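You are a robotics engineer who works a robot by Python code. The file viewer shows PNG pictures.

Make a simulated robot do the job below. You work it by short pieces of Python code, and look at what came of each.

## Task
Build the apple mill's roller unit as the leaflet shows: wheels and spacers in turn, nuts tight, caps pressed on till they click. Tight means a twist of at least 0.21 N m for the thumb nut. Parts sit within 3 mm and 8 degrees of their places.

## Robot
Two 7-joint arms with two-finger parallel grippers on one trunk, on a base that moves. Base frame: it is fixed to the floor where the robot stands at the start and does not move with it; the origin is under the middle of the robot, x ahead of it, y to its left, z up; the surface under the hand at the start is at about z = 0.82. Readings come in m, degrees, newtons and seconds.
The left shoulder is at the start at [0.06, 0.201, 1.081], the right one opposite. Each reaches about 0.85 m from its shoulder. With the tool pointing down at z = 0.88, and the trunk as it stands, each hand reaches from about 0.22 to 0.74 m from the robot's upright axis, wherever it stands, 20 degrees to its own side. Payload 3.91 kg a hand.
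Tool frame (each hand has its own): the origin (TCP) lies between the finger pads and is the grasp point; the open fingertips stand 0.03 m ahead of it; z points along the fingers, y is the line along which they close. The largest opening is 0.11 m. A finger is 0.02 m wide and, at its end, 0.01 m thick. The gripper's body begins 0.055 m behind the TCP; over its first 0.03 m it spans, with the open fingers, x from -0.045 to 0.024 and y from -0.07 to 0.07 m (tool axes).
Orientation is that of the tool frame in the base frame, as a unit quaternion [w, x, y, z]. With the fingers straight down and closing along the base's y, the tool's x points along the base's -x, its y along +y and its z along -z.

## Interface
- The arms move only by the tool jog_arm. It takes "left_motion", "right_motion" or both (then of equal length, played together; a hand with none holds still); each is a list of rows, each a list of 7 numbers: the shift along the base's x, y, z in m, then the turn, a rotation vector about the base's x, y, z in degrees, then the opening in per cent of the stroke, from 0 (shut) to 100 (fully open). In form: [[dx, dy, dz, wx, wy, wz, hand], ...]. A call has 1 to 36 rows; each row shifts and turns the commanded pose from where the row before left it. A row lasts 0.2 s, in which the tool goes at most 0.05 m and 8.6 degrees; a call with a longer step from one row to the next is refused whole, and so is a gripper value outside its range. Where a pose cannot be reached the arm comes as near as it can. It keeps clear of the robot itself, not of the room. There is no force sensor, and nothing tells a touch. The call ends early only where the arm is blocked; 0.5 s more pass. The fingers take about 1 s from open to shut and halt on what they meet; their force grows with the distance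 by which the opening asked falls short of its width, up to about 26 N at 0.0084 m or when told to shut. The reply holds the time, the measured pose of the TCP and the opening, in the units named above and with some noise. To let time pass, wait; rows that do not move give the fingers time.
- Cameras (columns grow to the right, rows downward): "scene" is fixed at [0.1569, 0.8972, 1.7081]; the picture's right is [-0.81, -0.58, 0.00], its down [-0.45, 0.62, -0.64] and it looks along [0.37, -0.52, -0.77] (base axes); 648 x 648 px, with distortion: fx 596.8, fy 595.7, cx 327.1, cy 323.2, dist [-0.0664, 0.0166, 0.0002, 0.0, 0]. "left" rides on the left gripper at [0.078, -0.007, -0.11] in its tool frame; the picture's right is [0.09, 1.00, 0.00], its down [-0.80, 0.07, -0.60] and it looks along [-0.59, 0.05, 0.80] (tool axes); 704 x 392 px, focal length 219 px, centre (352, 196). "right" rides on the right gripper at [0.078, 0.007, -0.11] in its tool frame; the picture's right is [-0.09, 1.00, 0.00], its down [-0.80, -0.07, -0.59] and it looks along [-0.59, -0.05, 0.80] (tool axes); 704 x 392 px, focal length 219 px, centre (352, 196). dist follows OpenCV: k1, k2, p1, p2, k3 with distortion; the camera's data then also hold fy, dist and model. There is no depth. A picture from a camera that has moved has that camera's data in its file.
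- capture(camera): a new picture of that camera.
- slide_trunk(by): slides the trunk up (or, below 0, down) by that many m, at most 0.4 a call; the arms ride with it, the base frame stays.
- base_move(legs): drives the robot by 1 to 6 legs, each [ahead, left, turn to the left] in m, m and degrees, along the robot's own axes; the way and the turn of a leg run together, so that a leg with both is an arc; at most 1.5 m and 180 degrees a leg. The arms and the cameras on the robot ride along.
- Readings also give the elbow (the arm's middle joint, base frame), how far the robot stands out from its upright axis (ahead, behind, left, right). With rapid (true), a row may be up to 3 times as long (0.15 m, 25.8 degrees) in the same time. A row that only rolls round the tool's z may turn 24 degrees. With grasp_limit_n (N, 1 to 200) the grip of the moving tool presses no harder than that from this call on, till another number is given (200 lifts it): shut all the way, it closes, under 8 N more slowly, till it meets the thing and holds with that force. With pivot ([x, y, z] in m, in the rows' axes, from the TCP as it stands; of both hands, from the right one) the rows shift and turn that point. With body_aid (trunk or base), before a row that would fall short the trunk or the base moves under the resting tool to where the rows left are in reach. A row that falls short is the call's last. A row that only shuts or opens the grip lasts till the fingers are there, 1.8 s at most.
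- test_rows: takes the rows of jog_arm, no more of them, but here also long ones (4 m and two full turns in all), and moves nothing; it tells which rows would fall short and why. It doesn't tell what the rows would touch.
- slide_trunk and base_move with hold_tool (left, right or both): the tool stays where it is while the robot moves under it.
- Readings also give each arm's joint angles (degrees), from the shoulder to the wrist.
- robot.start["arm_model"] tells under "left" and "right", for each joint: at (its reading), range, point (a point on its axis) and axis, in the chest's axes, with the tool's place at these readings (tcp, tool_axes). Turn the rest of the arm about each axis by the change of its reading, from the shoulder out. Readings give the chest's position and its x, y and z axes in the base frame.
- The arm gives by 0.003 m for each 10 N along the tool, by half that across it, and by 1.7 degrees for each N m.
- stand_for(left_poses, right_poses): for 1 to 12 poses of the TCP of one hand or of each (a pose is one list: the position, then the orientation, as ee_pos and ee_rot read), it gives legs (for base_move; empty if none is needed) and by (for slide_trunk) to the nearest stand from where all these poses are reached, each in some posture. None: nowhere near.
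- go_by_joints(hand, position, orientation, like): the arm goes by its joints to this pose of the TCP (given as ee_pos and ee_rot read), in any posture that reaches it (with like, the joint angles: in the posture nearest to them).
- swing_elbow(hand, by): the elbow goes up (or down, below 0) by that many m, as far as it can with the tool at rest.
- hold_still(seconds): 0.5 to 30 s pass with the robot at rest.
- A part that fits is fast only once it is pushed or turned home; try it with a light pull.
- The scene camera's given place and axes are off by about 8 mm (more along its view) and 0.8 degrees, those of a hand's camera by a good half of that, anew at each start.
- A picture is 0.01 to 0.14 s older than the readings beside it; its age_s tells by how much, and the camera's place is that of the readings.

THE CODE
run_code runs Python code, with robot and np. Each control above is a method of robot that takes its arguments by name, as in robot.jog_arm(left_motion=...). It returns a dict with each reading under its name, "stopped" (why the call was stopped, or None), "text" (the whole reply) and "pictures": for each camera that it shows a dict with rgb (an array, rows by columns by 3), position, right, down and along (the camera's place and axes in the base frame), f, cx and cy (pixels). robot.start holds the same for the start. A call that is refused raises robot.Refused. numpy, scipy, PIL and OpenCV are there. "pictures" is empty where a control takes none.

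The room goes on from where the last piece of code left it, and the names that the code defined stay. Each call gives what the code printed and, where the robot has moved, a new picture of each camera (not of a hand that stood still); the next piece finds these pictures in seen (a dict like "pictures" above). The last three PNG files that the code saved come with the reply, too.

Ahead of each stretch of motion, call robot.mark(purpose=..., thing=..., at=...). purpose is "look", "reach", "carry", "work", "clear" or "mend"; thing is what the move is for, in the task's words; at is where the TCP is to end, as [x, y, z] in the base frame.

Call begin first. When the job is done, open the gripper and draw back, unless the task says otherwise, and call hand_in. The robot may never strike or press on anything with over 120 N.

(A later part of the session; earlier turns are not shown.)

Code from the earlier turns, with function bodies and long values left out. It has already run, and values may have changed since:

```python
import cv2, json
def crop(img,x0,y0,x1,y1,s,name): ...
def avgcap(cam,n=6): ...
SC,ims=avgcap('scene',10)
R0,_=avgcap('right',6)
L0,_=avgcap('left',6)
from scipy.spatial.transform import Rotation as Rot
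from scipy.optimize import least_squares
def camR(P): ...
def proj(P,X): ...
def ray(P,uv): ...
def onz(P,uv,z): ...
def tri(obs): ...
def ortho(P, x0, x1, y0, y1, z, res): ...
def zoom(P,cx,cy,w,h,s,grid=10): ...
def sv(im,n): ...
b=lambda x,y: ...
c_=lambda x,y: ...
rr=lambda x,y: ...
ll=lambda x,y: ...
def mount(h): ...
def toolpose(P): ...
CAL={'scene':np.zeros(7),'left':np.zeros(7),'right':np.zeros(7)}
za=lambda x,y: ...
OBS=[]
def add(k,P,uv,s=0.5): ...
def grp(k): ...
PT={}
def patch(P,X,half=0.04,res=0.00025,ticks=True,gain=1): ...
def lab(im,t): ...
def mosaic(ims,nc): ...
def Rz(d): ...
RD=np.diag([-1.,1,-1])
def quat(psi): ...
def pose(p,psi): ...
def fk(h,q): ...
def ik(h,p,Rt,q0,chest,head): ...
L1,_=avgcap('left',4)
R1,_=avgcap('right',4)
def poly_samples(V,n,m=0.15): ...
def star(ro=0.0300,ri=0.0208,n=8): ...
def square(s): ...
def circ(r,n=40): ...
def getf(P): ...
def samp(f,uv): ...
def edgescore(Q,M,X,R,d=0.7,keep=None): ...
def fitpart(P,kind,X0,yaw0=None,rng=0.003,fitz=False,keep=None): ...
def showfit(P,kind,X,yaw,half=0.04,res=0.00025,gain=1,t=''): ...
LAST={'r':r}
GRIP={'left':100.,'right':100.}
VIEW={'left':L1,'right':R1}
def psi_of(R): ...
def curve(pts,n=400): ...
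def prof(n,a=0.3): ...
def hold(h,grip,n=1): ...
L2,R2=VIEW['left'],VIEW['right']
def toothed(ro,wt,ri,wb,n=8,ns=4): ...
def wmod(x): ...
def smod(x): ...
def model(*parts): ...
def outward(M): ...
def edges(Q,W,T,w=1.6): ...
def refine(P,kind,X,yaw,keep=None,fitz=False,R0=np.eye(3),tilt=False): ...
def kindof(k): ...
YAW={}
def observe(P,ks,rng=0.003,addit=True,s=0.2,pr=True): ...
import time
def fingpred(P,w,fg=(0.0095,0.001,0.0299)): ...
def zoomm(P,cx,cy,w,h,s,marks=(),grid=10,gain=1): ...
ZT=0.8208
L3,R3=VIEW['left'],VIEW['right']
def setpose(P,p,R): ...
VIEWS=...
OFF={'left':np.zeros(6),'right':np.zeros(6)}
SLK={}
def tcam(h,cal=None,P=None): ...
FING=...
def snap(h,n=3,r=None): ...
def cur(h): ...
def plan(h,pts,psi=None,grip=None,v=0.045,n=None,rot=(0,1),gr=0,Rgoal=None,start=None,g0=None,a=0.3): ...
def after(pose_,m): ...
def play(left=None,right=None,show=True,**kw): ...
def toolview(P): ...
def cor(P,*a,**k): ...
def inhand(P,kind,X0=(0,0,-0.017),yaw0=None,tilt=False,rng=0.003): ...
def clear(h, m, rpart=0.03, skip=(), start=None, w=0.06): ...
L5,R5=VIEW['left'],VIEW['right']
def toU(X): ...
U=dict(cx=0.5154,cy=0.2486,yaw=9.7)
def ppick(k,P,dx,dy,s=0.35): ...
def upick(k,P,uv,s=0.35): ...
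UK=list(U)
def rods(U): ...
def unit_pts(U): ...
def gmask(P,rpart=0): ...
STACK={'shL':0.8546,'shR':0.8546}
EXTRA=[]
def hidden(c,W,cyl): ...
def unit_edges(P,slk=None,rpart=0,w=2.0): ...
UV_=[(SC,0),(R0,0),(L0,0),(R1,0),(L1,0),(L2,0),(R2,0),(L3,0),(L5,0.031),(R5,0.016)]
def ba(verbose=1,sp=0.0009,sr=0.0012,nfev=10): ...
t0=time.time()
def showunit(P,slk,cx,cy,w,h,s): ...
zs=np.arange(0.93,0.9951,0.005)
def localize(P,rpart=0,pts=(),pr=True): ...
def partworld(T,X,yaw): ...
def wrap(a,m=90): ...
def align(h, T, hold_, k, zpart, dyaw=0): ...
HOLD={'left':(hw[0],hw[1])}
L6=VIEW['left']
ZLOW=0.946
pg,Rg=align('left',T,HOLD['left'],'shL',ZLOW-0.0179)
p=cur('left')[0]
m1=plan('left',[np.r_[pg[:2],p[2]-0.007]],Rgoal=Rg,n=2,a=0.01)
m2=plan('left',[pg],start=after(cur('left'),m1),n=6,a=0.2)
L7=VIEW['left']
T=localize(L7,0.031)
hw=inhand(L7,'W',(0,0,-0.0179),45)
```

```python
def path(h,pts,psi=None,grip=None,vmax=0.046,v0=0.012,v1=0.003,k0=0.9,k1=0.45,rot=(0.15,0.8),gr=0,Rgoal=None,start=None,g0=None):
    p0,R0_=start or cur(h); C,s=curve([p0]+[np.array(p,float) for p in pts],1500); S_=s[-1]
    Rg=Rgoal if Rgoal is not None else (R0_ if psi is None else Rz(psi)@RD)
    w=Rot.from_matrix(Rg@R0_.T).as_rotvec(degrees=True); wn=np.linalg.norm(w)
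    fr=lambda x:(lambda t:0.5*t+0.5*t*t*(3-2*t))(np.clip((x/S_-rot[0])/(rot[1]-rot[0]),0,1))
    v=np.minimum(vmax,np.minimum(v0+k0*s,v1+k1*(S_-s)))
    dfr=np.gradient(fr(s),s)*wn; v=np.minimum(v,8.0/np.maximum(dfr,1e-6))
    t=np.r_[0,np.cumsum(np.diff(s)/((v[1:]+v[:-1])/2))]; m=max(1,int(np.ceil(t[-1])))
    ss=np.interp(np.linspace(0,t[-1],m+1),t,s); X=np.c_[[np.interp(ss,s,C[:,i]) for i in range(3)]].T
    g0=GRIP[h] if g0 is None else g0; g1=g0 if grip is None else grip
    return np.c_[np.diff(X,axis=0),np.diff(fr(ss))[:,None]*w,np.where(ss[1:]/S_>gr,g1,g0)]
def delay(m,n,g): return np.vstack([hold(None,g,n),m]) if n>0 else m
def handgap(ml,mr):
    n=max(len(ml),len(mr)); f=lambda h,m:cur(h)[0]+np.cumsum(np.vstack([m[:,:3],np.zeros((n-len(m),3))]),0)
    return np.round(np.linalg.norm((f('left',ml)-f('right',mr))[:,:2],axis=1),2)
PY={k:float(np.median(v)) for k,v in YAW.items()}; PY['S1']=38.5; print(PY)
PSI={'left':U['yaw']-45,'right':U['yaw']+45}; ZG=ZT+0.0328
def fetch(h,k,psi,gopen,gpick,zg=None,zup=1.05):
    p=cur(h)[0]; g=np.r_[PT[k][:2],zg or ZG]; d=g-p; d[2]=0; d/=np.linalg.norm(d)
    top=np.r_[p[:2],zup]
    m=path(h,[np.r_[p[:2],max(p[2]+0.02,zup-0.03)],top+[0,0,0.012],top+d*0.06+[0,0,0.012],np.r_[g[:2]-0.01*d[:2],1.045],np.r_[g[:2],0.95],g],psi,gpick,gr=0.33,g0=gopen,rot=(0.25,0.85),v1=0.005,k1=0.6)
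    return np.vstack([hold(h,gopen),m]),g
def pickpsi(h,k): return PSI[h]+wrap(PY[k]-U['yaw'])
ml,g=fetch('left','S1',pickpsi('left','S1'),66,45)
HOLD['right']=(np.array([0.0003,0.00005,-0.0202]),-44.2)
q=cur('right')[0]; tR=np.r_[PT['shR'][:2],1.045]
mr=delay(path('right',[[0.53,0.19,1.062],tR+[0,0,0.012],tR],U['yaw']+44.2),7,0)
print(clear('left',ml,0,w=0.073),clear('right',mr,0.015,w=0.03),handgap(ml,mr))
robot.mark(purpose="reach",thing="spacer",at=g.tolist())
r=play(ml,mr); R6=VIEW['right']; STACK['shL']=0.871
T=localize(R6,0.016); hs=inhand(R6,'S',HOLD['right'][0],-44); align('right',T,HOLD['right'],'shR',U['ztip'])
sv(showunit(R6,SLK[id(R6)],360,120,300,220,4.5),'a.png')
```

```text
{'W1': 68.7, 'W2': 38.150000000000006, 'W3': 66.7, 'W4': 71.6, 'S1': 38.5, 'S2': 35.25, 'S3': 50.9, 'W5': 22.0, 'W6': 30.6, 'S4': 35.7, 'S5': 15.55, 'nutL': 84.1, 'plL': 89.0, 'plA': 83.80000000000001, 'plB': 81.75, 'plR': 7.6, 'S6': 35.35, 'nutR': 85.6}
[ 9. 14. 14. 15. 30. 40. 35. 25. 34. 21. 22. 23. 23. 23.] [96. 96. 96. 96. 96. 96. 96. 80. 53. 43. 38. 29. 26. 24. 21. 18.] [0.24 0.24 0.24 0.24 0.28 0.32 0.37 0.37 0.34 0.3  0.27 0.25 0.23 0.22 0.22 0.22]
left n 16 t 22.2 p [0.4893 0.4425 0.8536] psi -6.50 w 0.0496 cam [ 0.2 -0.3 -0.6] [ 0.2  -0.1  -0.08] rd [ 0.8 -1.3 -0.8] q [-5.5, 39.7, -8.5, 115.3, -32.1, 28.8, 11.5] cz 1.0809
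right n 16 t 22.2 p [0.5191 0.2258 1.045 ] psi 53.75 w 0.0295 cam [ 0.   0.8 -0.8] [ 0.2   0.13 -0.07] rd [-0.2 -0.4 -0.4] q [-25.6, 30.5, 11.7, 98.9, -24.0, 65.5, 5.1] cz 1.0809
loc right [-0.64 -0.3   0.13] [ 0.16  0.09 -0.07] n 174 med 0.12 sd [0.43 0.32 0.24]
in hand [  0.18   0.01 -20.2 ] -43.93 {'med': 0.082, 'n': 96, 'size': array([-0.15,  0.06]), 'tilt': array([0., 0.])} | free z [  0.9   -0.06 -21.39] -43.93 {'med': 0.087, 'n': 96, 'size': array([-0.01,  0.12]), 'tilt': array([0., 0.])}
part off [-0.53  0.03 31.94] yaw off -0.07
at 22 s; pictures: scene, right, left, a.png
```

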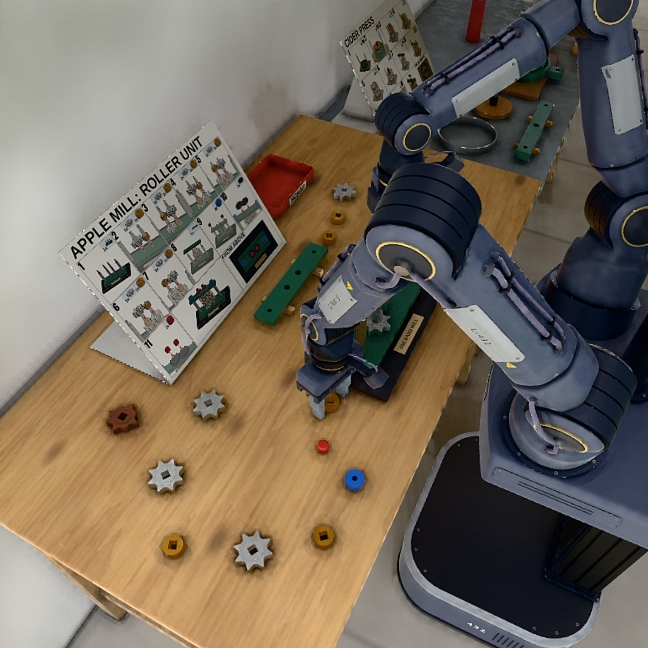

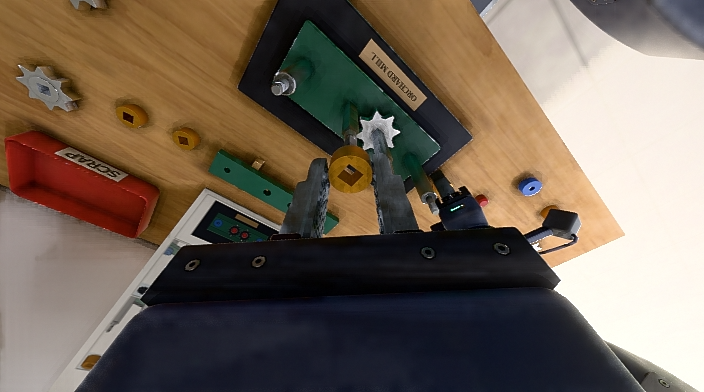

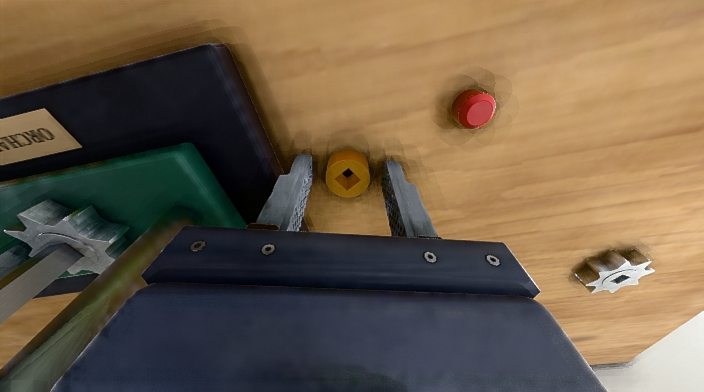

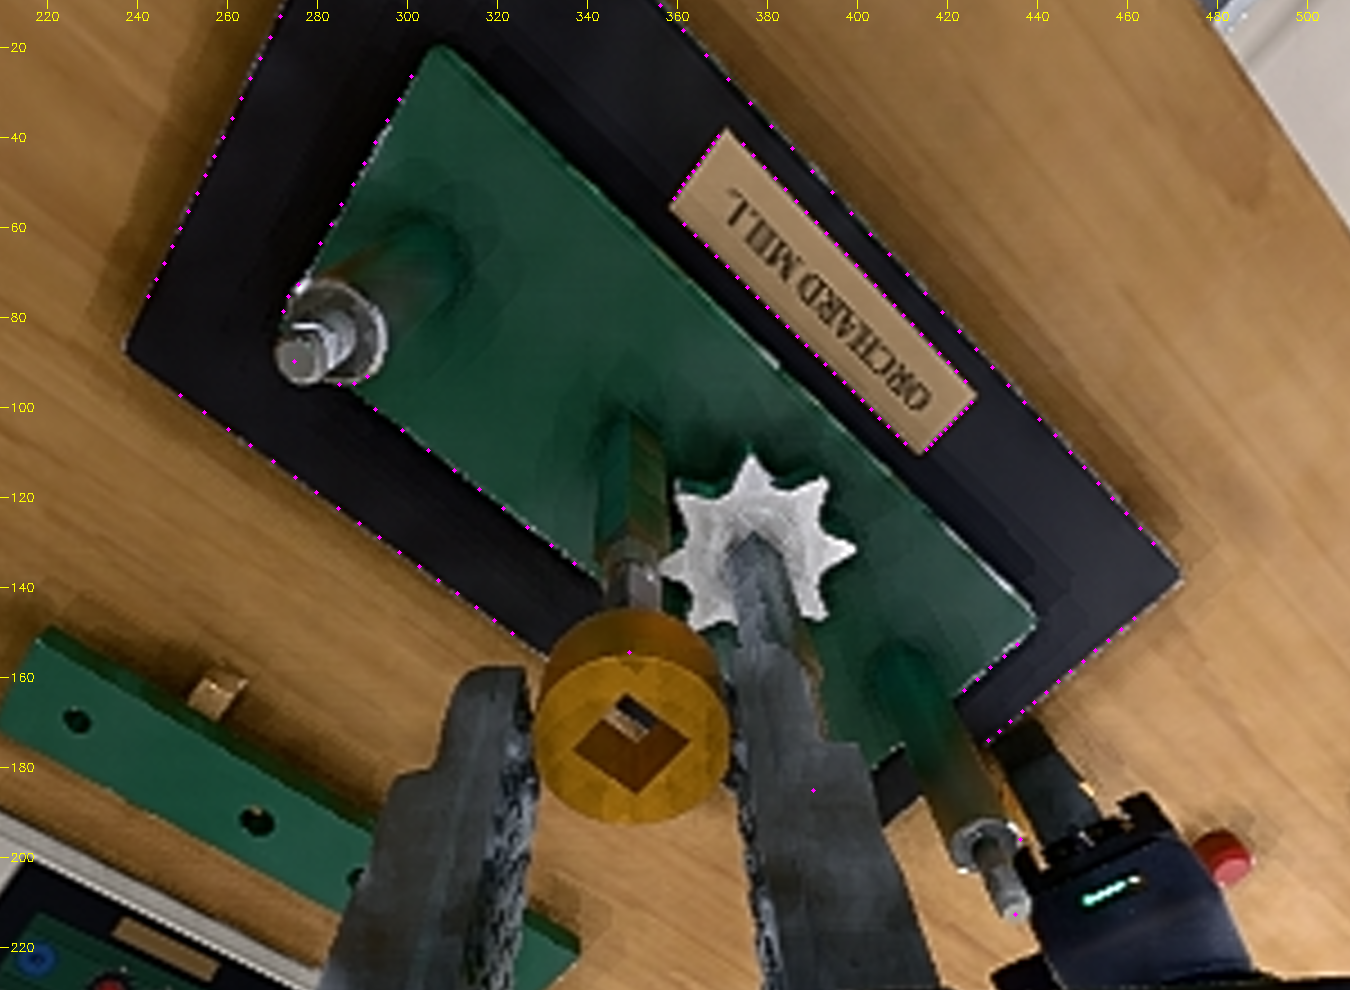

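```python
h0=inhand(VIEW['left'],'S',(0,0,-0.017),45)
def lift(h,wait,psi):
    p=cur(h)[0]; wait=np.array(wait,float)
    m=path(h,[p+[0,0,0.05],np.r_[0.7*p[:2]+0.3*wait[:2],min(1.03,wait[2]-0.03)],wait],psi,0,g0=0,rot=(0.4,1),v1=0.015,k1=0.8)
    return np.vstack([hold(h,0),m])
def slide(h,T,k,ztcp,dz1=0.007,rate=0.012):
    X=HOLD[h][0]; pg,Rg=align(h,T,HOLD[h],k,ztcp+X[2]); p=cur(h)[0]
    m1=plan(h,[np.r_[pg[:2],p[2]-dz1]],Rgoal=Rg,n=2,a=0.01)
    m2=path(h,[pg],start=after(cur(h),m1),vmax=rate,v0=0.007,v1=0.004,k1=0.6)
    return np.vstack([m1,m2]),pg
HOLD['right']=(np.array([0.0004,0.0,-0.0205]),-43.95)
mr,pg=slide('right',T,'shR',ZLOW,0.014); mr=delay(mr,1,0)
ml=lift('left',[0.495,0.465,1.05],PSI['left'])
print(clear('left',ml,0.015,w=0.03),clear('right',mr,0.015,w=0.03,skip=['shR']),handgap(ml,mr))
robot.mark(purpose="carry",thing="spacer",at=pg.tolist())
r=play(ml,mr); R7=VIEW['right']
T=localize(R7,0.016); hs=inhand(R7,'S',HOLD['right'][0],-44); align('right',T,HOLD['right'],'shR',U['ztip'])
h1=inhand(VIEW['left'],'S',(0,0,-0.017),45)
sv(np.hstack([zoom(R7,350,175,90,110,8),zoom(VIEW['left'],348,175,90,110,8)]),'a.png')
```

```text
in hand [  0.22  -0.02 -17.  ] 46.25 {'med': 0.081, 'n': 95, 'size': array([-0.01,  0.09]), 'tilt': array([-0.,  0.])} | free z [  0.16  -0.02 -16.88] 46.23 {'med': 0.086, 'n': 95, 'size': array([-0.01,  0.07]), 'tilt': array([-0.,  0.])}
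part off [-0.44  0.08 31.64] yaw off 0.18
[23. 23. 24. 25. 44. 67. 79. 90.] [26. 20. 16. 13. 13. 13. 13. 13. 13. 13.  8.] [0.22 0.22 0.22 0.22 0.23 0.23 0.23 0.24 0.24 0.24 0.24]
left n 11 t 26.2 p [0.495 0.465 1.05 ] psi -35.45 w 0.0296 cam [ 0.1  1.6 -0.2] [-0.23  0.22 -0.12] rd [ 0.4  1.6 -0.8] q [-1.4, 15.2, 5.5, 104.4, -23.6, 64.9, -27.5] cz 1.0796
right n 11 t 26.2 p [0.5195 0.2258 0.9459] psi 53.56 w 0.0295 cam [-0.6 -0.2 -0.8] [0.02 0.03 0.13] rd [-0.   0.5  0.7] q [-24.7, 40.1, 7.6, 105.3, -29.7, 49.8, 9.2] cz 1.0796
loc right [-0.27 -0.38  0.9 ] [-0.01  0.17  0.11] n 156 med 0.16 sd [0.25 0.11 0.15]
in hand [  0.31   0.07 -20.5 ] -35.66 {'med': 0.146, 'n': 84, 'size': array([-0.11, -0.31]), 'tilt': array([0., 0.])} | free z [  0.94   0.02 -21.53] -35.95 {'med': 0.136, 'n': 84, 'size': array([ 0.  , -0.22]), 'tilt': array([0., 0.])}
part off [  0.34  -0.14 -66.71] yaw off 0.18
in hand [ -0.47  -0.23 -17.  ] 45.32 {'med': 0.071, 'n': 92, 'size': array([-0.04,  0.19]), 'tilt': array([ 0., -0.])} | free z [ -0.33  -0.22 -17.24] 45.34 {'med': 0.07, 'n': 92, 'size': array([-0.01,  0.2 ]), 'tilt': array([ 0., -0.])}
at 26 s; pictures: scene, right, left, a.png
```

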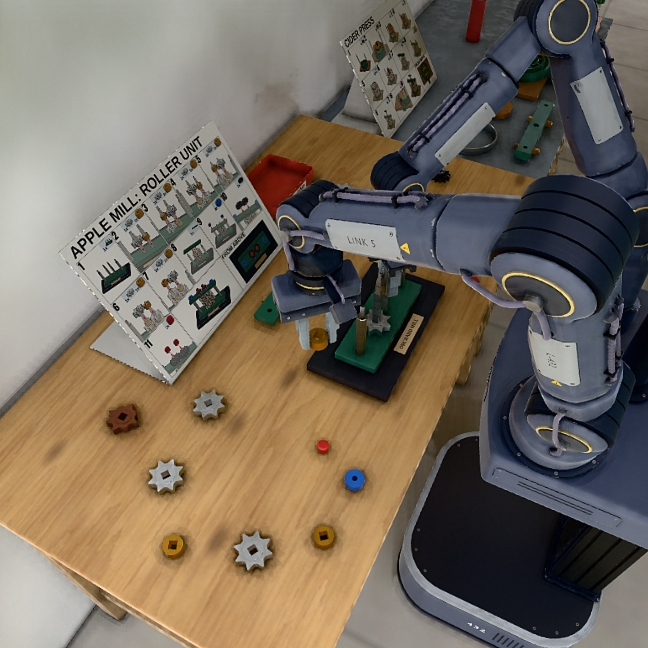

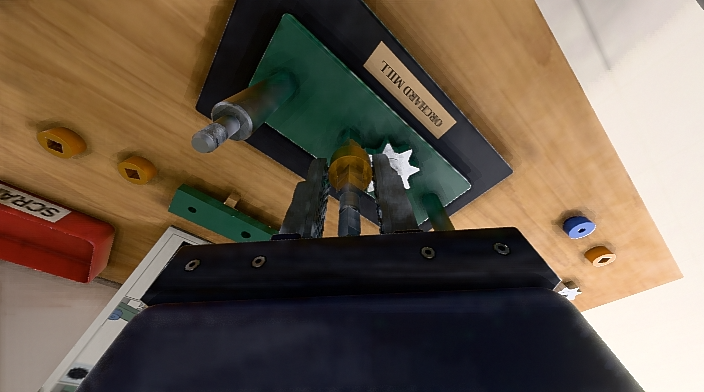

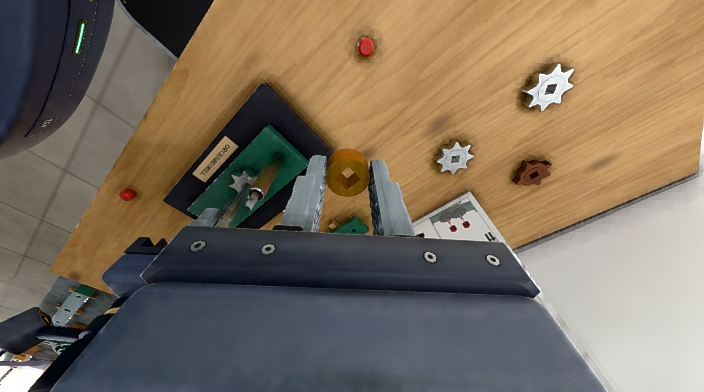

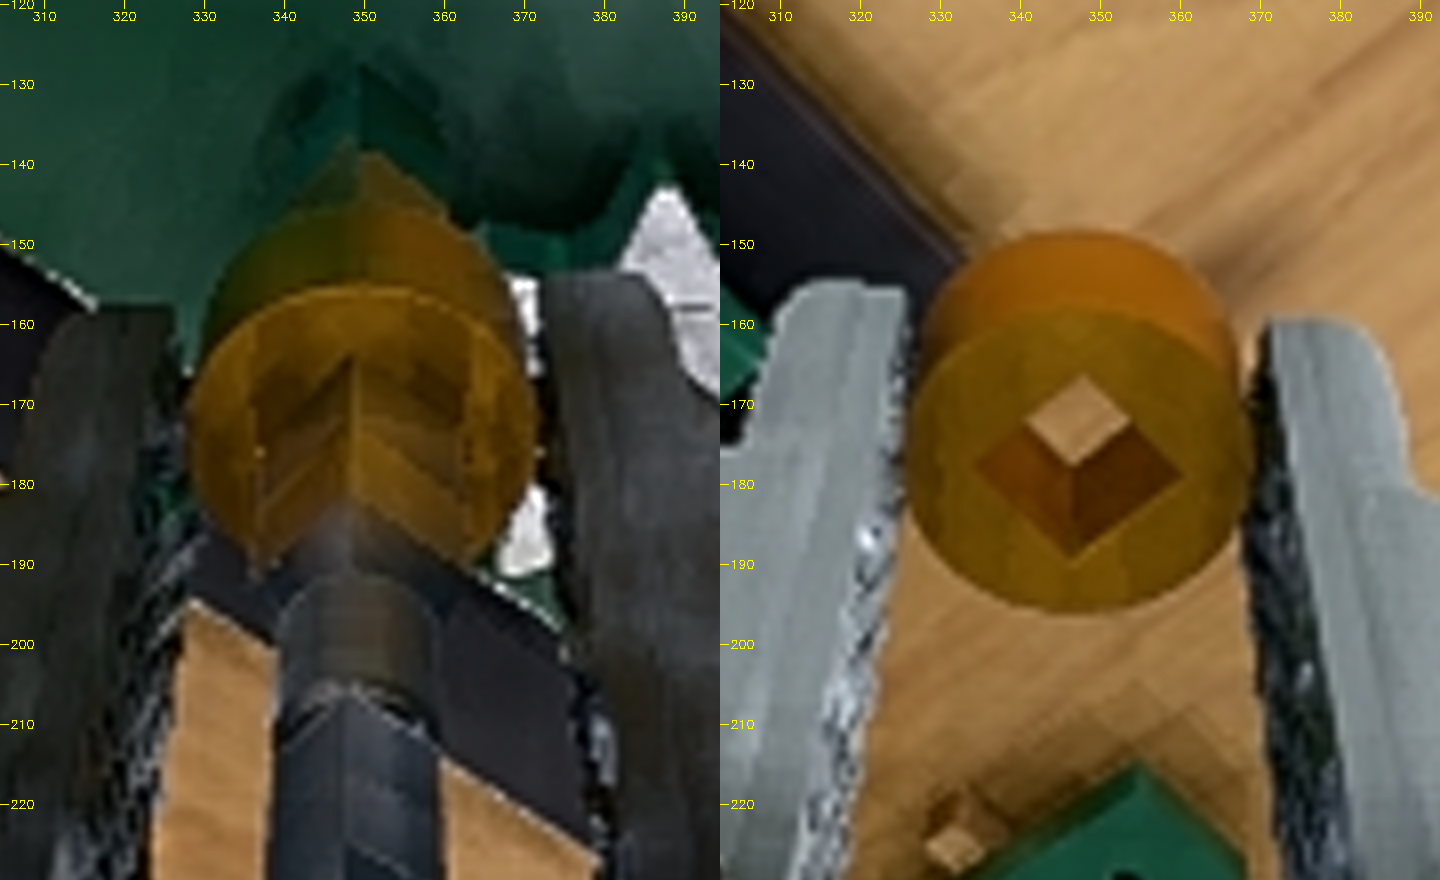

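```python
RP={'W':0.031,'S':0.016}; HK={'left':'S','right':'S'}; PLACED={'shL':1,'shR':0}
def hover(h,k,zt=1.045,dyaw=0,psi0=None):
    X,yw=HOLD[h]; psi0=PSI[h] if psi0 is None else psi0; psi=psi0+wrap(U['yaw']+dyaw-yw-psi0)
    t=np.r_[PT[k][:2]-(Rz(psi)@X)[:2],zt]; p=cur(h)[0]
    return path(h,[np.r_[0.25*p[:2]+0.75*t[:2],max(p[2],zt+0.015)],t+[0,0,0.012],t],psi),t
def phase1(hx,kx,knext,hy,ky,psi=None,psi_y=None,dl=7):
    gopen={'W':66,'S':42}[HK[hx]]; gp={'W':72,'S':46}[knext[0]]
    mx,g=fetch(hx,knext,pickpsi(hx,knext) if psi is None else psi,gopen,gp)
    my,t=hover(hy,ky,psi0=psi_y); my=delay(my,dl,0); M={hx:mx,hy:my}
    cx_,cy_=clear(hx,mx,0,w=gopen*0.0011),clear(hy,my,RP[HK[hy]],w=0.06); gap=handgap(M['left'],M['right'])
    print(cx_,cy_,gap); assert cx_.min()>=7 and cy_.min()>=10 and gap.min()>=0.19
    robot.mark(purpose="reach",thing={'W':'wheel','S':'spacer'}[knext[0]],at=g.tolist())
    play(**M); PLACED[kx]+=1; STACK[kx]=U['zg']+0.016*PLACED[kx]; HK[hx]=knext[0]
    V=VIEW[hy]; LAST['T']=localize(V,RP[HK[hy]]); o=inhand(V,HK[hy],HOLD[hy][0],HOLD[hy][1])
    HOLD[hy]=(0.6*o[0]+0.4*o[2],o[1]); align(hy,LAST['T'],HOLD[hy],ky,U['ztip'])
    print('next part'); o=inhand(VIEW[hx],HK[hx],(0,0,0.8365-cur(hx)[0][2]),wrap(PY[knext]-psi_of(cur(hx)[1]))); HOLD[hx]=(o[0],o[1])
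    sv(np.hstack([zoom(V,350,150,150,160,5),zoom(VIEW[hx],350,150,150,160,5)]),'a.png')
WAIT={'left':[0.495,0.475,1.05],'right':[0.56,0.02,1.05]}
def phase2(hx,hy,ky,psi=None,ztcp=None):
    X=HOLD[hy][0]; zt=ztcp or max(ZLOW,U['zg']+0.016*(PLACED[ky]+1)+0.0015-X[2])
    my,pg=slide(hy,LAST['T'],ky,zt,0.014); my=delay(my,1,0)
    mx=lift(hx,WAIT[hx],PSI[hx] if psi is None else psi); M={hx:mx,hy:my}
    cx_=clear(hx,mx,RP[HK[hx]],w=0.06); gap=handgap(M['left'],M['right']); print(cx_,gap); assert cx_.min()>=10 and gap.min()>=0.19
    robot.mark(purpose="carry",thing={'W':'wheel','S':'spacer'}[HK[hy]],at=pg.tolist())
    play(**M); V=VIEW[hy]; T=localize(V,RP[HK[hy]]); inhand(V,HK[hy],HOLD[hy][0],HOLD[hy][1]); align(hy,T,HOLD[hy],ky,U['ztip'])
    print('lifted part'); o=inhand(VIEW[hx],HK[hx],HOLD[hx][0]*[1,0,1],HOLD[hx][1]); HOLD[hx]=(0.6*o[0]+0.4*o[2],o[1])
    sv(np.hstack([zoom(V,350,170,120,120,6),zoom(VIEW[hx],350,170,120,120,6)]),'a.png')
HOLD['left']=(np.array([-0.0004,-0.0002,-0.0171]),45.3)
phase1('right','shR','W6','left','shL')
```

```text
[  8.  13.  13.  13.  26.  40.  49.  57.  86. 123. 147. 155. 157. 159. 161. 161. 161.] [89. 89. 89. 89. 89. 89. 89. 74. 50. 42. 36. 28. 25. 23. 21. 18.] [0.24 0.24 0.24 0.25 0.28 0.32 0.36 0.39 0.39 0.38 0.38 0.38 0.37 0.37 0.36 0.36 0.36]
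left n 17 t 31.2 p [0.512  0.2708 1.045 ] psi -35.75 w 0.0296 cam [0.2 1.9 0.2] [ 0.1   0.1  -0.16] rd [-0.1  0.4 -0.5] q [-23.1, 29.0, 12.4, 100.4, -24.8, 65.4, 2.4] cz 1.0804
right n 17 t 31.2 p [ 0.6556 -0.0589  0.8536] psi 75.60 w 0.0794 cam [ 0.6  0.4 -0.2] [0.18 0.16 0.01] rd [ 0.2 -1.3  1.2] q [16.9, 42.7, 2.4, 94.0, -31.7, 42.5, -57.8] cz 1.0804
loc left [-0.44  1.04 -0.52] [ 0.11 -0.01 -0.19] n 177 med 0.06 sd [0.36 0.39 0.24]
in hand [ -0.31  -0.21 -17.1 ] 45.97 {'med': 0.083, 'n': 93, 'size': array([0.02, 0.11]), 'tilt': array([-0.,  0.])} | free z [ -0.47  -0.23 -16.83] 45.94 {'med': 0.077, 'n': 93, 'size': array([-0.01,  0.08]), 'tilt': array([-0.,  0.])}
part off [-0.43  1.05 34.5 ] yaw off 0.48
next part
in hand [ -1.2   -0.22 -17.1 ] -45.09 {'med': 0.087, 'n': 119, 'size': array([-0.25, -0.09]), 'tilt': array([-0.,  0.])} | free z [ -0.05  -0.34 -18.99] -45.08 {'med': 0.086, 'n': 119, 'size': array([-0.01,  0.01]), 'tilt': array([-0.,  0.])}
at 31 s; pictures: scene, right, left, a.png
```

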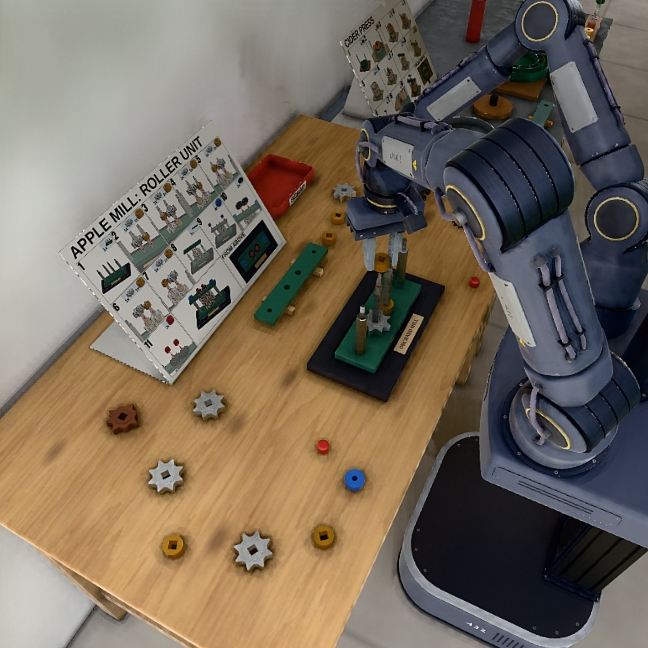

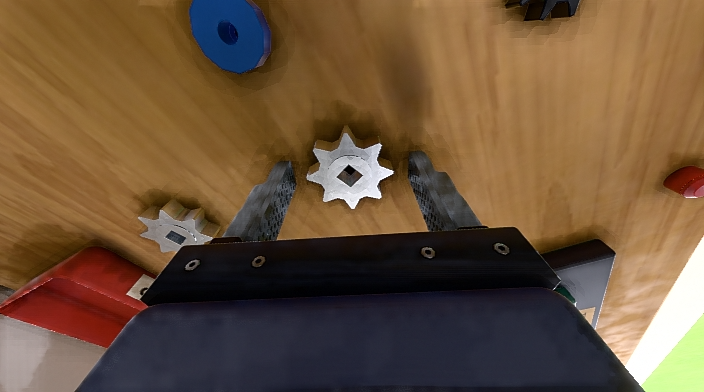

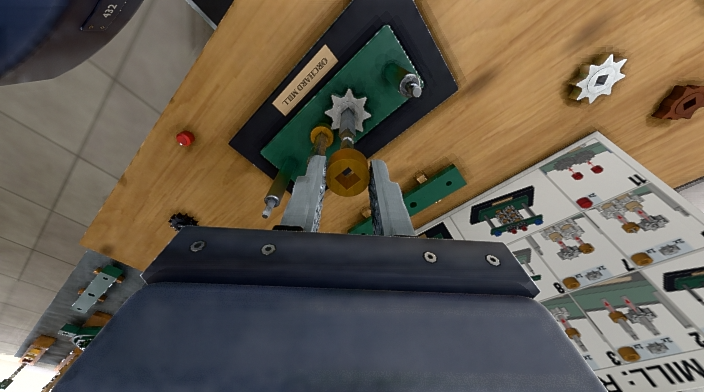

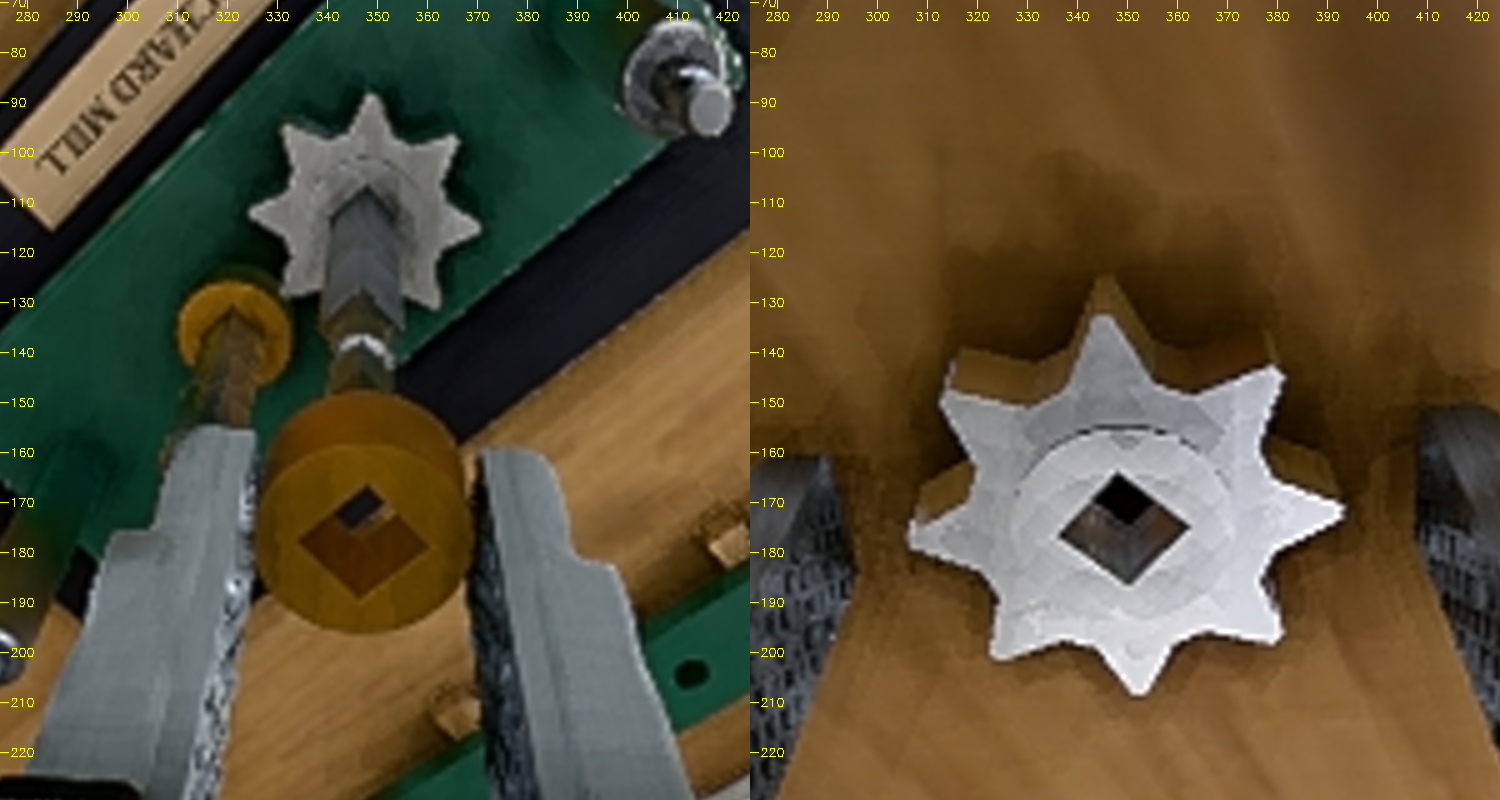

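```python
BIAS={'left':np.array([-0.0004,-0.0001,-0.0005]),'right':np.array([-0.0004,-0.0003,0.0005])}
def hover(h,k,zt=None,dyaw=0,psi0=None):
    X,yw=HOLD[h]; psi0=PSI[h] if psi0 is None else psi0; psi=psi0+wrap(U['yaw']+dyaw-yw-psi0)
    zt=zt or U['ztip']-X[2]+0.002
    t=np.r_[PT[k][:2]-(Rz(psi)@X)[:2],zt]-BIAS[h]; p=cur(h)[0]; zu=max(p[2],zt+0.048)
    return path(h,[np.r_[0.3*p[:2]+0.7*t[:2],zu],np.r_[t[:2],zu],t+[0,0,0.03],t+[0,0,0.02],t],psi,k1=0.38,rot=(0.1,0.7)),t
X,yw=HOLD['left']; psi=U['yaw']-yw+0.1
t=np.r_[PT['shL'][:2]-(Rz(psi)@X)[:2],U['ztip']-X[2]+0.002]-BIAS['left']-[0,0.0003,0]
robot.mark(purpose="carry",thing="spacer",at=t.tolist())
play(left=path('left',[t],psi,vmax=0.012,v0=0.008))
LAST['T']=localize(VIEW['left'],0.016); a_=align('left',LAST['T'],HOLD['left'],'shL',U['ztip'])
sv(zoomm(VIEW['left'],348,175,60,50,12,proj(cor(VIEW['left'],slk=SLK[id(VIEW['left'])]),[PT['shL']])),'b.png')
def slide(h,T,k,ztcp,dz1=0.008,rate=0.012,dyaw=0):
    X=HOLD[h][0]; pg,Rg=align(h,T,HOLD[h],k,ztcp+X[2],dyaw); p=cur(h)[0]
    m1=plan(h,[np.r_[pg[:2],p[2]-0.008]],Rgoal=Rg,n=2,a=0.01)
    m2=path(h,[pg],start=after(cur(h),m1),vmax=rate,v0=0.006,k0=0.3,v1=0.004,k1=0.6)
    return np.vstack([m1,m2]),pg
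HOLD['right']=(np.array([-0.0005,0,-0.0183]),-45.1)
phase2('right','left','shL')
```

```text
left n 5 t 32.7 p [0.5124 0.2706 1.0125] psi -36.33 w 0.0296 cam [-1.   0.6  1.3] [ 0.19  0.2  -0.06] rd [ 1.8 -0.1 -0.3] q [-22.6, 31.9, 11.4, 102.8, -26.5, 60.3, 3.1] cz 1.0804
loc left [0.09 0.63 0.34] [ 0.15  0.06 -0.12] n 171 med 0.07 sd [0.34 0.27 0.2 ]
part off [0.47 0.47 2.84] yaw off -0.02
part off [0.47 0.47 2.84] yaw off -0.02
[161. 160. 153. 142. 134. 131. 115. 104.] [0.36 0.36 0.35 0.34 0.32 0.3  0.27 0.25 0.25 0.25]
left n 10 t 36.7 p [0.5119 0.2702 0.9457] psi -36.31 w 0.0296 cam [-0.4  0.  -1.3] [ 0.22  0.32 -0.1 ] rd [ 0.6 -0.1 -0.9] q [-22.0, 39.1, 8.4, 106.6, -30.6, 49.5, 6.2] cz 1.0804
right n 10 t 36.7 p [0.56 0.02 1.05] psi 54.55 w 0.0578 cam [0.8 0.2 0.6] [ 0.29 -0.09 -0.05] rd [ 0.3 -0.9  0.5] q [-0.8, 13.4, 6.4, 106.5, -23.7, 64.6, -26.8] cz 1.0804
loc left [ 0.3   0.45 -0.38] [ 0.23  0.15 -0.11] n 156 med 0.11 sd [0.22 0.15 0.15]
in hand [ -0.59  -0.27 -16.99] 35.0 {'med': 0.165, 'n': 78, 'size': array([ 0.08, -0.62]), 'tilt': array([0., 0.])} | free z [ -0.98  -0.29 -16.3 ] 35.17 {'med': 0.156, 'n': 77, 'size': array([ 0.  , -0.62]), 'tilt': array([0., 0.])}
part off [  0.19  -0.16 -64.7 ] yaw off 0.00
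lifted part
in hand [  0.06   0.04 -18.3 ] -45.08 {'med': 0.084, 'n': 120, 'size': array([-0.13,  0.07]), 'tilt': array([-0.,  0.])} | free z [  0.61  -0.02 -19.2 ] -45.08 {'med': 0.092, 'n': 120, 'size': array([-0.02,  0.1 ]), 'tilt': array([-0.,  0.])}
at 37 s; pictures: scene, right, left, b.png, a.png
```

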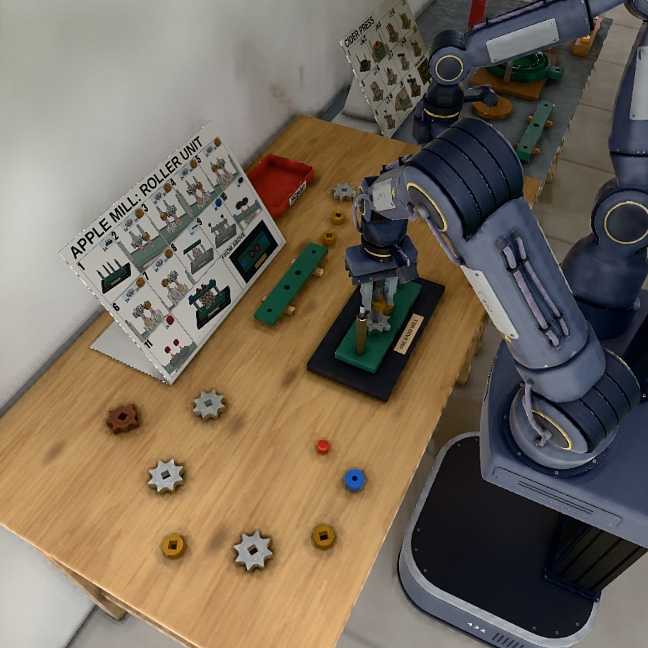

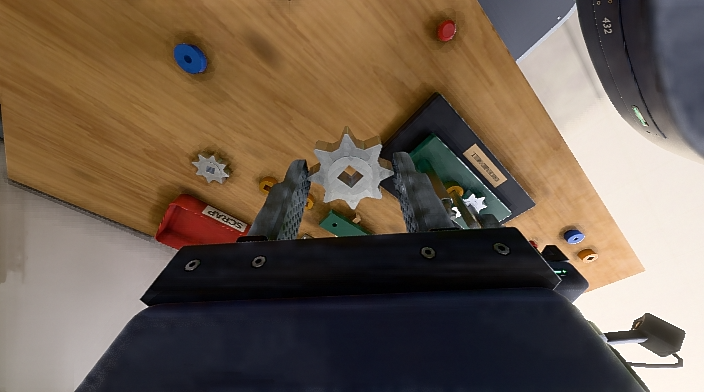

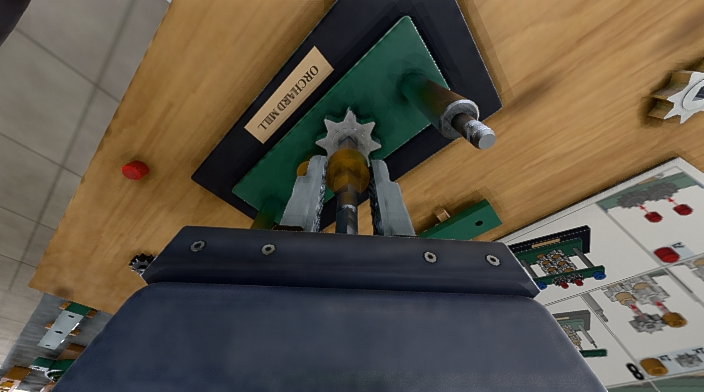

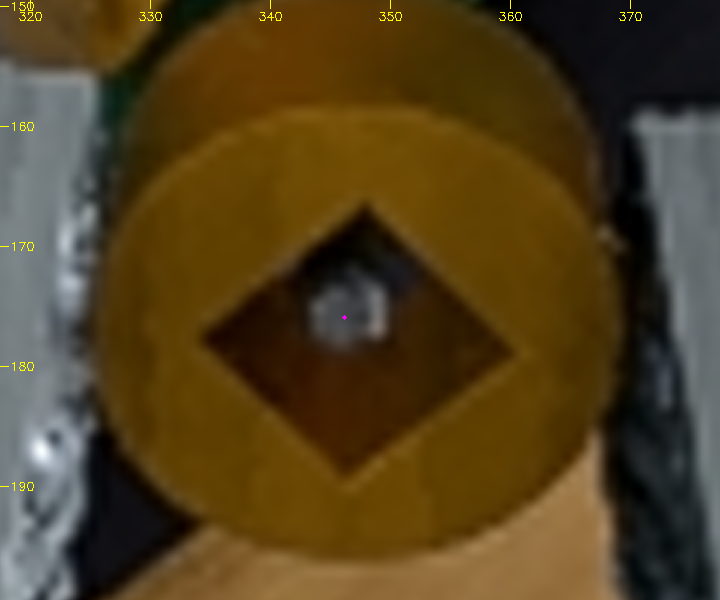

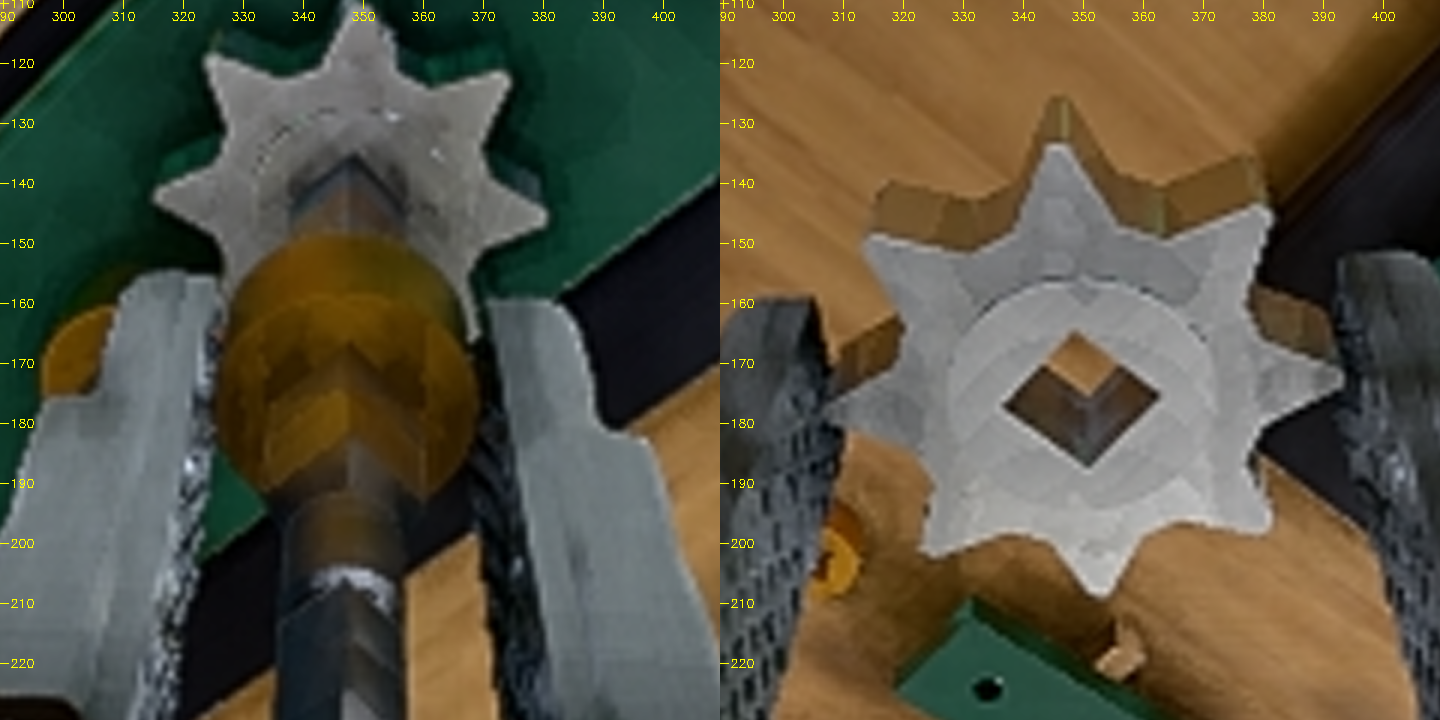

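```python
BIAS['left']=np.array([-0.0001,0.0001,-0.0002])
def phase1(hx,kx,knext,hy,ky,psi=None,psi_y=None,dl=6):
    gopen={'W':66,'S':42}[HK[hx]]; gp={'W':72,'S':46}[knext[0]]
    mx,g=fetch(hx,knext,pickpsi(hx,knext) if psi is None else psi,gopen,gp)
    my,t=hover(hy,ky,psi0=psi_y); my=delay(my,dl,0); M={hx:mx,hy:my}
    cx_,cy_=clear(hx,mx,0,w=gopen*0.0011),clear(hy,my,RP[HK[hy]],w=2*RP[HK[hy]]); gap=handgap(M['left'],M['right'])
    print(cx_,cy_,gap); assert cx_.min()>=7 and cy_.min()>=5 and gap.min()>=0.19
    robot.mark(purpose="reach",thing={'W':'wheel','S':'spacer'}[knext[0]],at=g.tolist())
    play(**M); PLACED[kx]+=1; STACK[kx]=U['zg']+0.016*PLACED[kx]; HK[hx]=knext[0]
    V=VIEW[hy]; LAST['T']=localize(V,RP[HK[hy]]); o=inhand(V,HK[hy],HOLD[hy][0],HOLD[hy][1])
    HOLD[hy]=(0.6*o[0]+0.4*o[2],o[1]); align(hy,LAST['T'],HOLD[hy],ky,U['ztip'])
    print('next part'); o=inhand(VIEW[hx],HK[hx],(0,0,0.8365-cur(hx)[0][2]),wrap(PY[knext]-psi_of(cur(hx)[1]))); HOLD[hx]=(0.5*o[0]+0.5*o[2],o[1])
    sv(np.hstack([zoomm(V,350,150,140,140,5,proj(cor(V,slk=SLK[id(V)]),[PT[ky]])),zoom(VIEW[hx],350,150,140,140,5)]),'a.png')
phase1('left','shL','W1','right','shR')
```

```text
[  8.  13.  13.  14.  28.  40.  53.  72. 105. 141. 167. 179. 183. 185. 187. 187. 187.] [104. 104. 104. 104. 104. 104.  88.  58.  44.  38.  32.  29.  14.   6.   6.   6.   6.] [0.25 0.25 0.26 0.26 0.29 0.33 0.35 0.36 0.35 0.36 0.36 0.37 0.37 0.37 0.37 0.37 0.37]
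left n 17 t 41.7 p [0.655  0.5716 0.8536] psi -66.30 w 0.0798 cam [-0.9  1.4 -0.8] [ 0.09 -0.15 -0.22] rd [ 0.3  0.1 -0.2] q [15.7, 56.6, 8.9, 67.4, -33.1, 56.6, -68.7] cz 1.0804
right n 17 t 41.7 p [0.5194 0.2258 1.0131] psi 54.62 w 0.0578 cam [ 0.7 -0.5 -0.6] [ 0.07 -0.07 -0.13] rd [ 0.  -0.7  0.4] q [-23.6, 33.2, 12.6, 101.7, -26.9, 60.5, 6.4] cz 1.0804
loc right [ 0.13 -0.55  0.71] [ 0.16  0.06 -0.07] n 156 med 0.12 sd [0.32 0.24 0.22]
in hand [  0.3    0.01 -18.66] -45.04 {'med': 0.072, 'n': 119, 'size': array([-0.09,  0.02]), 'tilt': array([-0., -0.])} | free z [  0.57  -0.02 -19.12] -45.04 {'med': 0.072, 'n': 119, 'size': array([-0.03,  0.03]), 'tilt': array([-0., -0.])}
part off [ 0.59 -0.1   2.02] yaw off -0.04
next part
in hand [  1.39  -0.45 -17.1 ] 45.25 {'med': 0.129, 'n': 120, 'size': array([-0.05,  0.1 ]), 'tilt': array([-0.,  0.])} | free z [  1.5   -0.45 -17.27] 45.25 {'med': 0.124, 'n': 120, 'size': array([-0.02,  0.09]), 'tilt': array([-0.,  0.])}
at 42 s; pictures: scene, right, left, a.png
```

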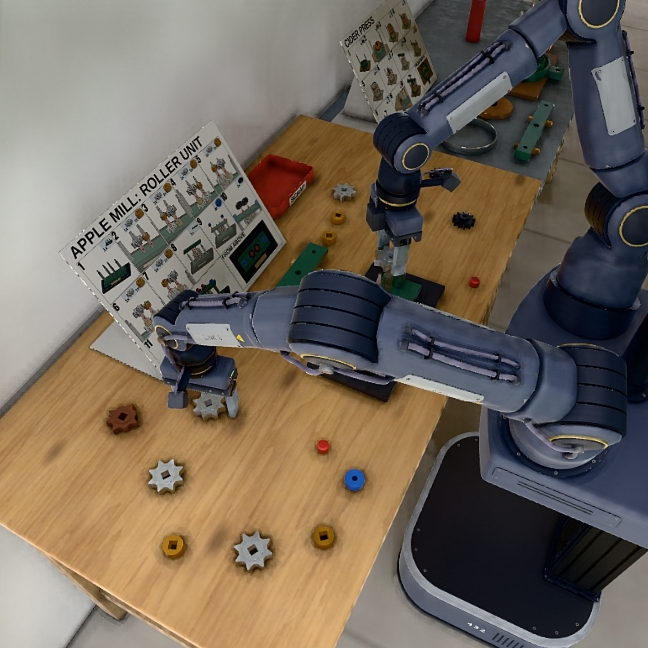

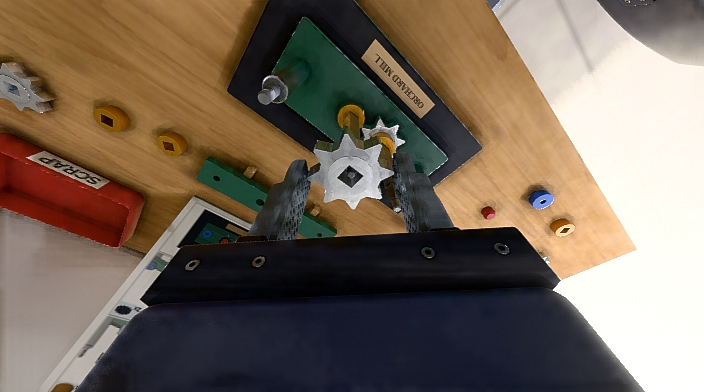

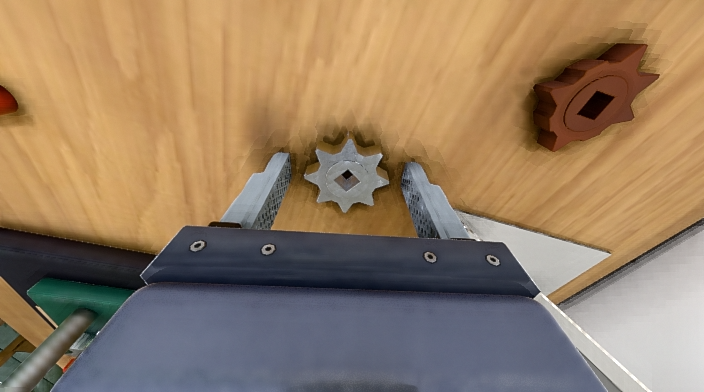

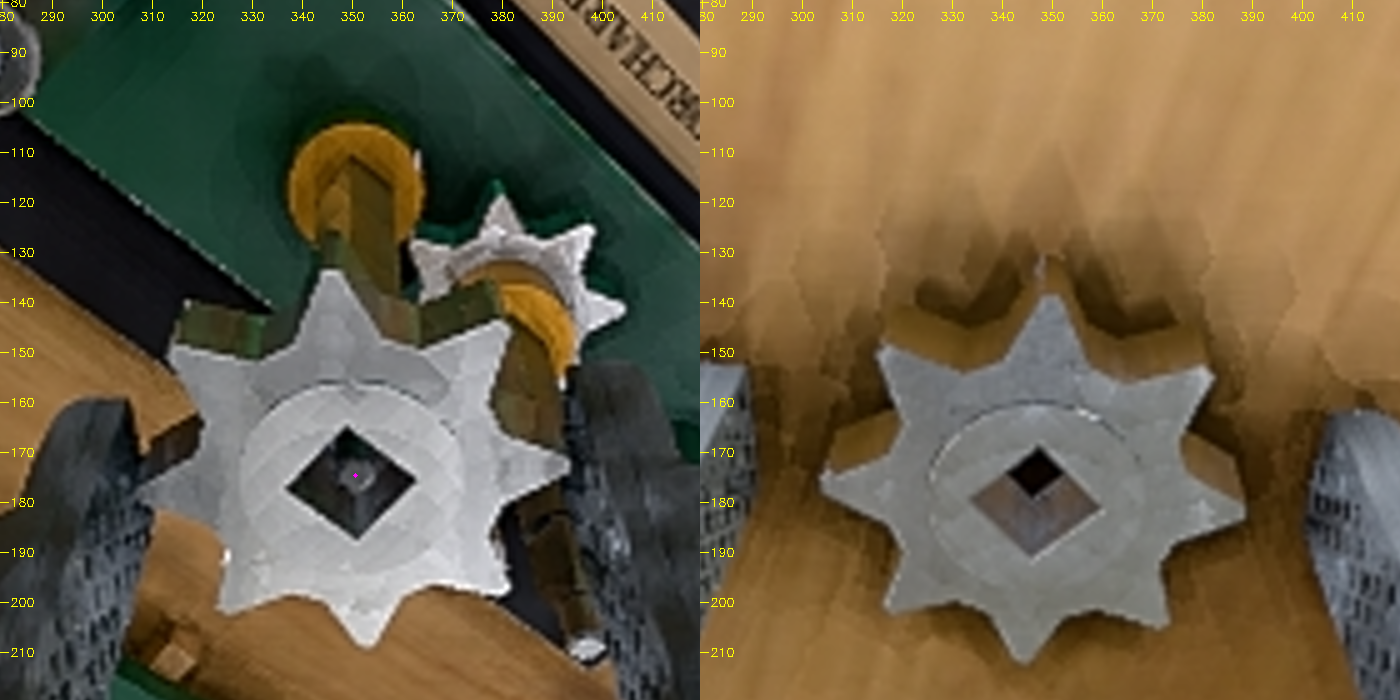

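```python
phase2('left','right','shR')
```

```text
part off [ 0.59 -0.1   2.02] yaw off -0.04
[187. 185. 173. 156. 142. 135. 124. 105.  98.] [0.37 0.37 0.36 0.34 0.32 0.3  0.28 0.26 0.25 0.25]
left n 10 t 45.6 p [0.495 0.475 1.05 ] psi -35.45 w 0.0577 cam [-2.8  2.2 -2. ] [0.15 0.06 0.16] rd [-1.4  0.8 -1.9] q [2.0, 14.9, 7.7, 104.7, -24.7, 64.8, -28.1] cz 1.0803
right n 10 t 45.6 p [0.5188 0.226  0.9453] psi 54.66 w 0.0578 cam [-0.1 -0.2  1.5] [ 0.29 -0.07 -0.13] rd [-0.1 -0.5  2.5] q [-23.1, 40.1, 9.5, 105.5, -31.0, 49.9, 9.3] cz 1.0803
loc right [ 0.3  -0.47  2.13] [ 0.33  0.14 -0.09] n 142 med 0.18 sd [0.26 0.12 0.17]
in hand [  0.42  -0.01 -18.84] -45.0 {'med': 0.109, 'n': 92, 'size': array([-0.01,  0.38]), 'tilt': array([ 0., -0.])} | free z [  0.35  -0.01 -18.73] -45.0 {'med': 0.104, 'n': 92, 'size': array([-0.02,  0.37]), 'tilt': array([ 0., -0.])}
part off [  0.14   0.13 -64.41] yaw off -0.02
lifted part
in hand [  0.91  -0.2  -17.18] 45.33 {'med': 0.079, 'n': 119, 'size': array([-0.08,  0.09]), 'tilt': array([-0., -0.])} | free z [  1.19  -0.19 -17.64] 45.34 {'med': 0.081, 'n': 119, 'size': array([-0.02,  0.11]), 'tilt': array([-0., -0.])}
at 46 s; pictures: scene, right, left, a.png
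```

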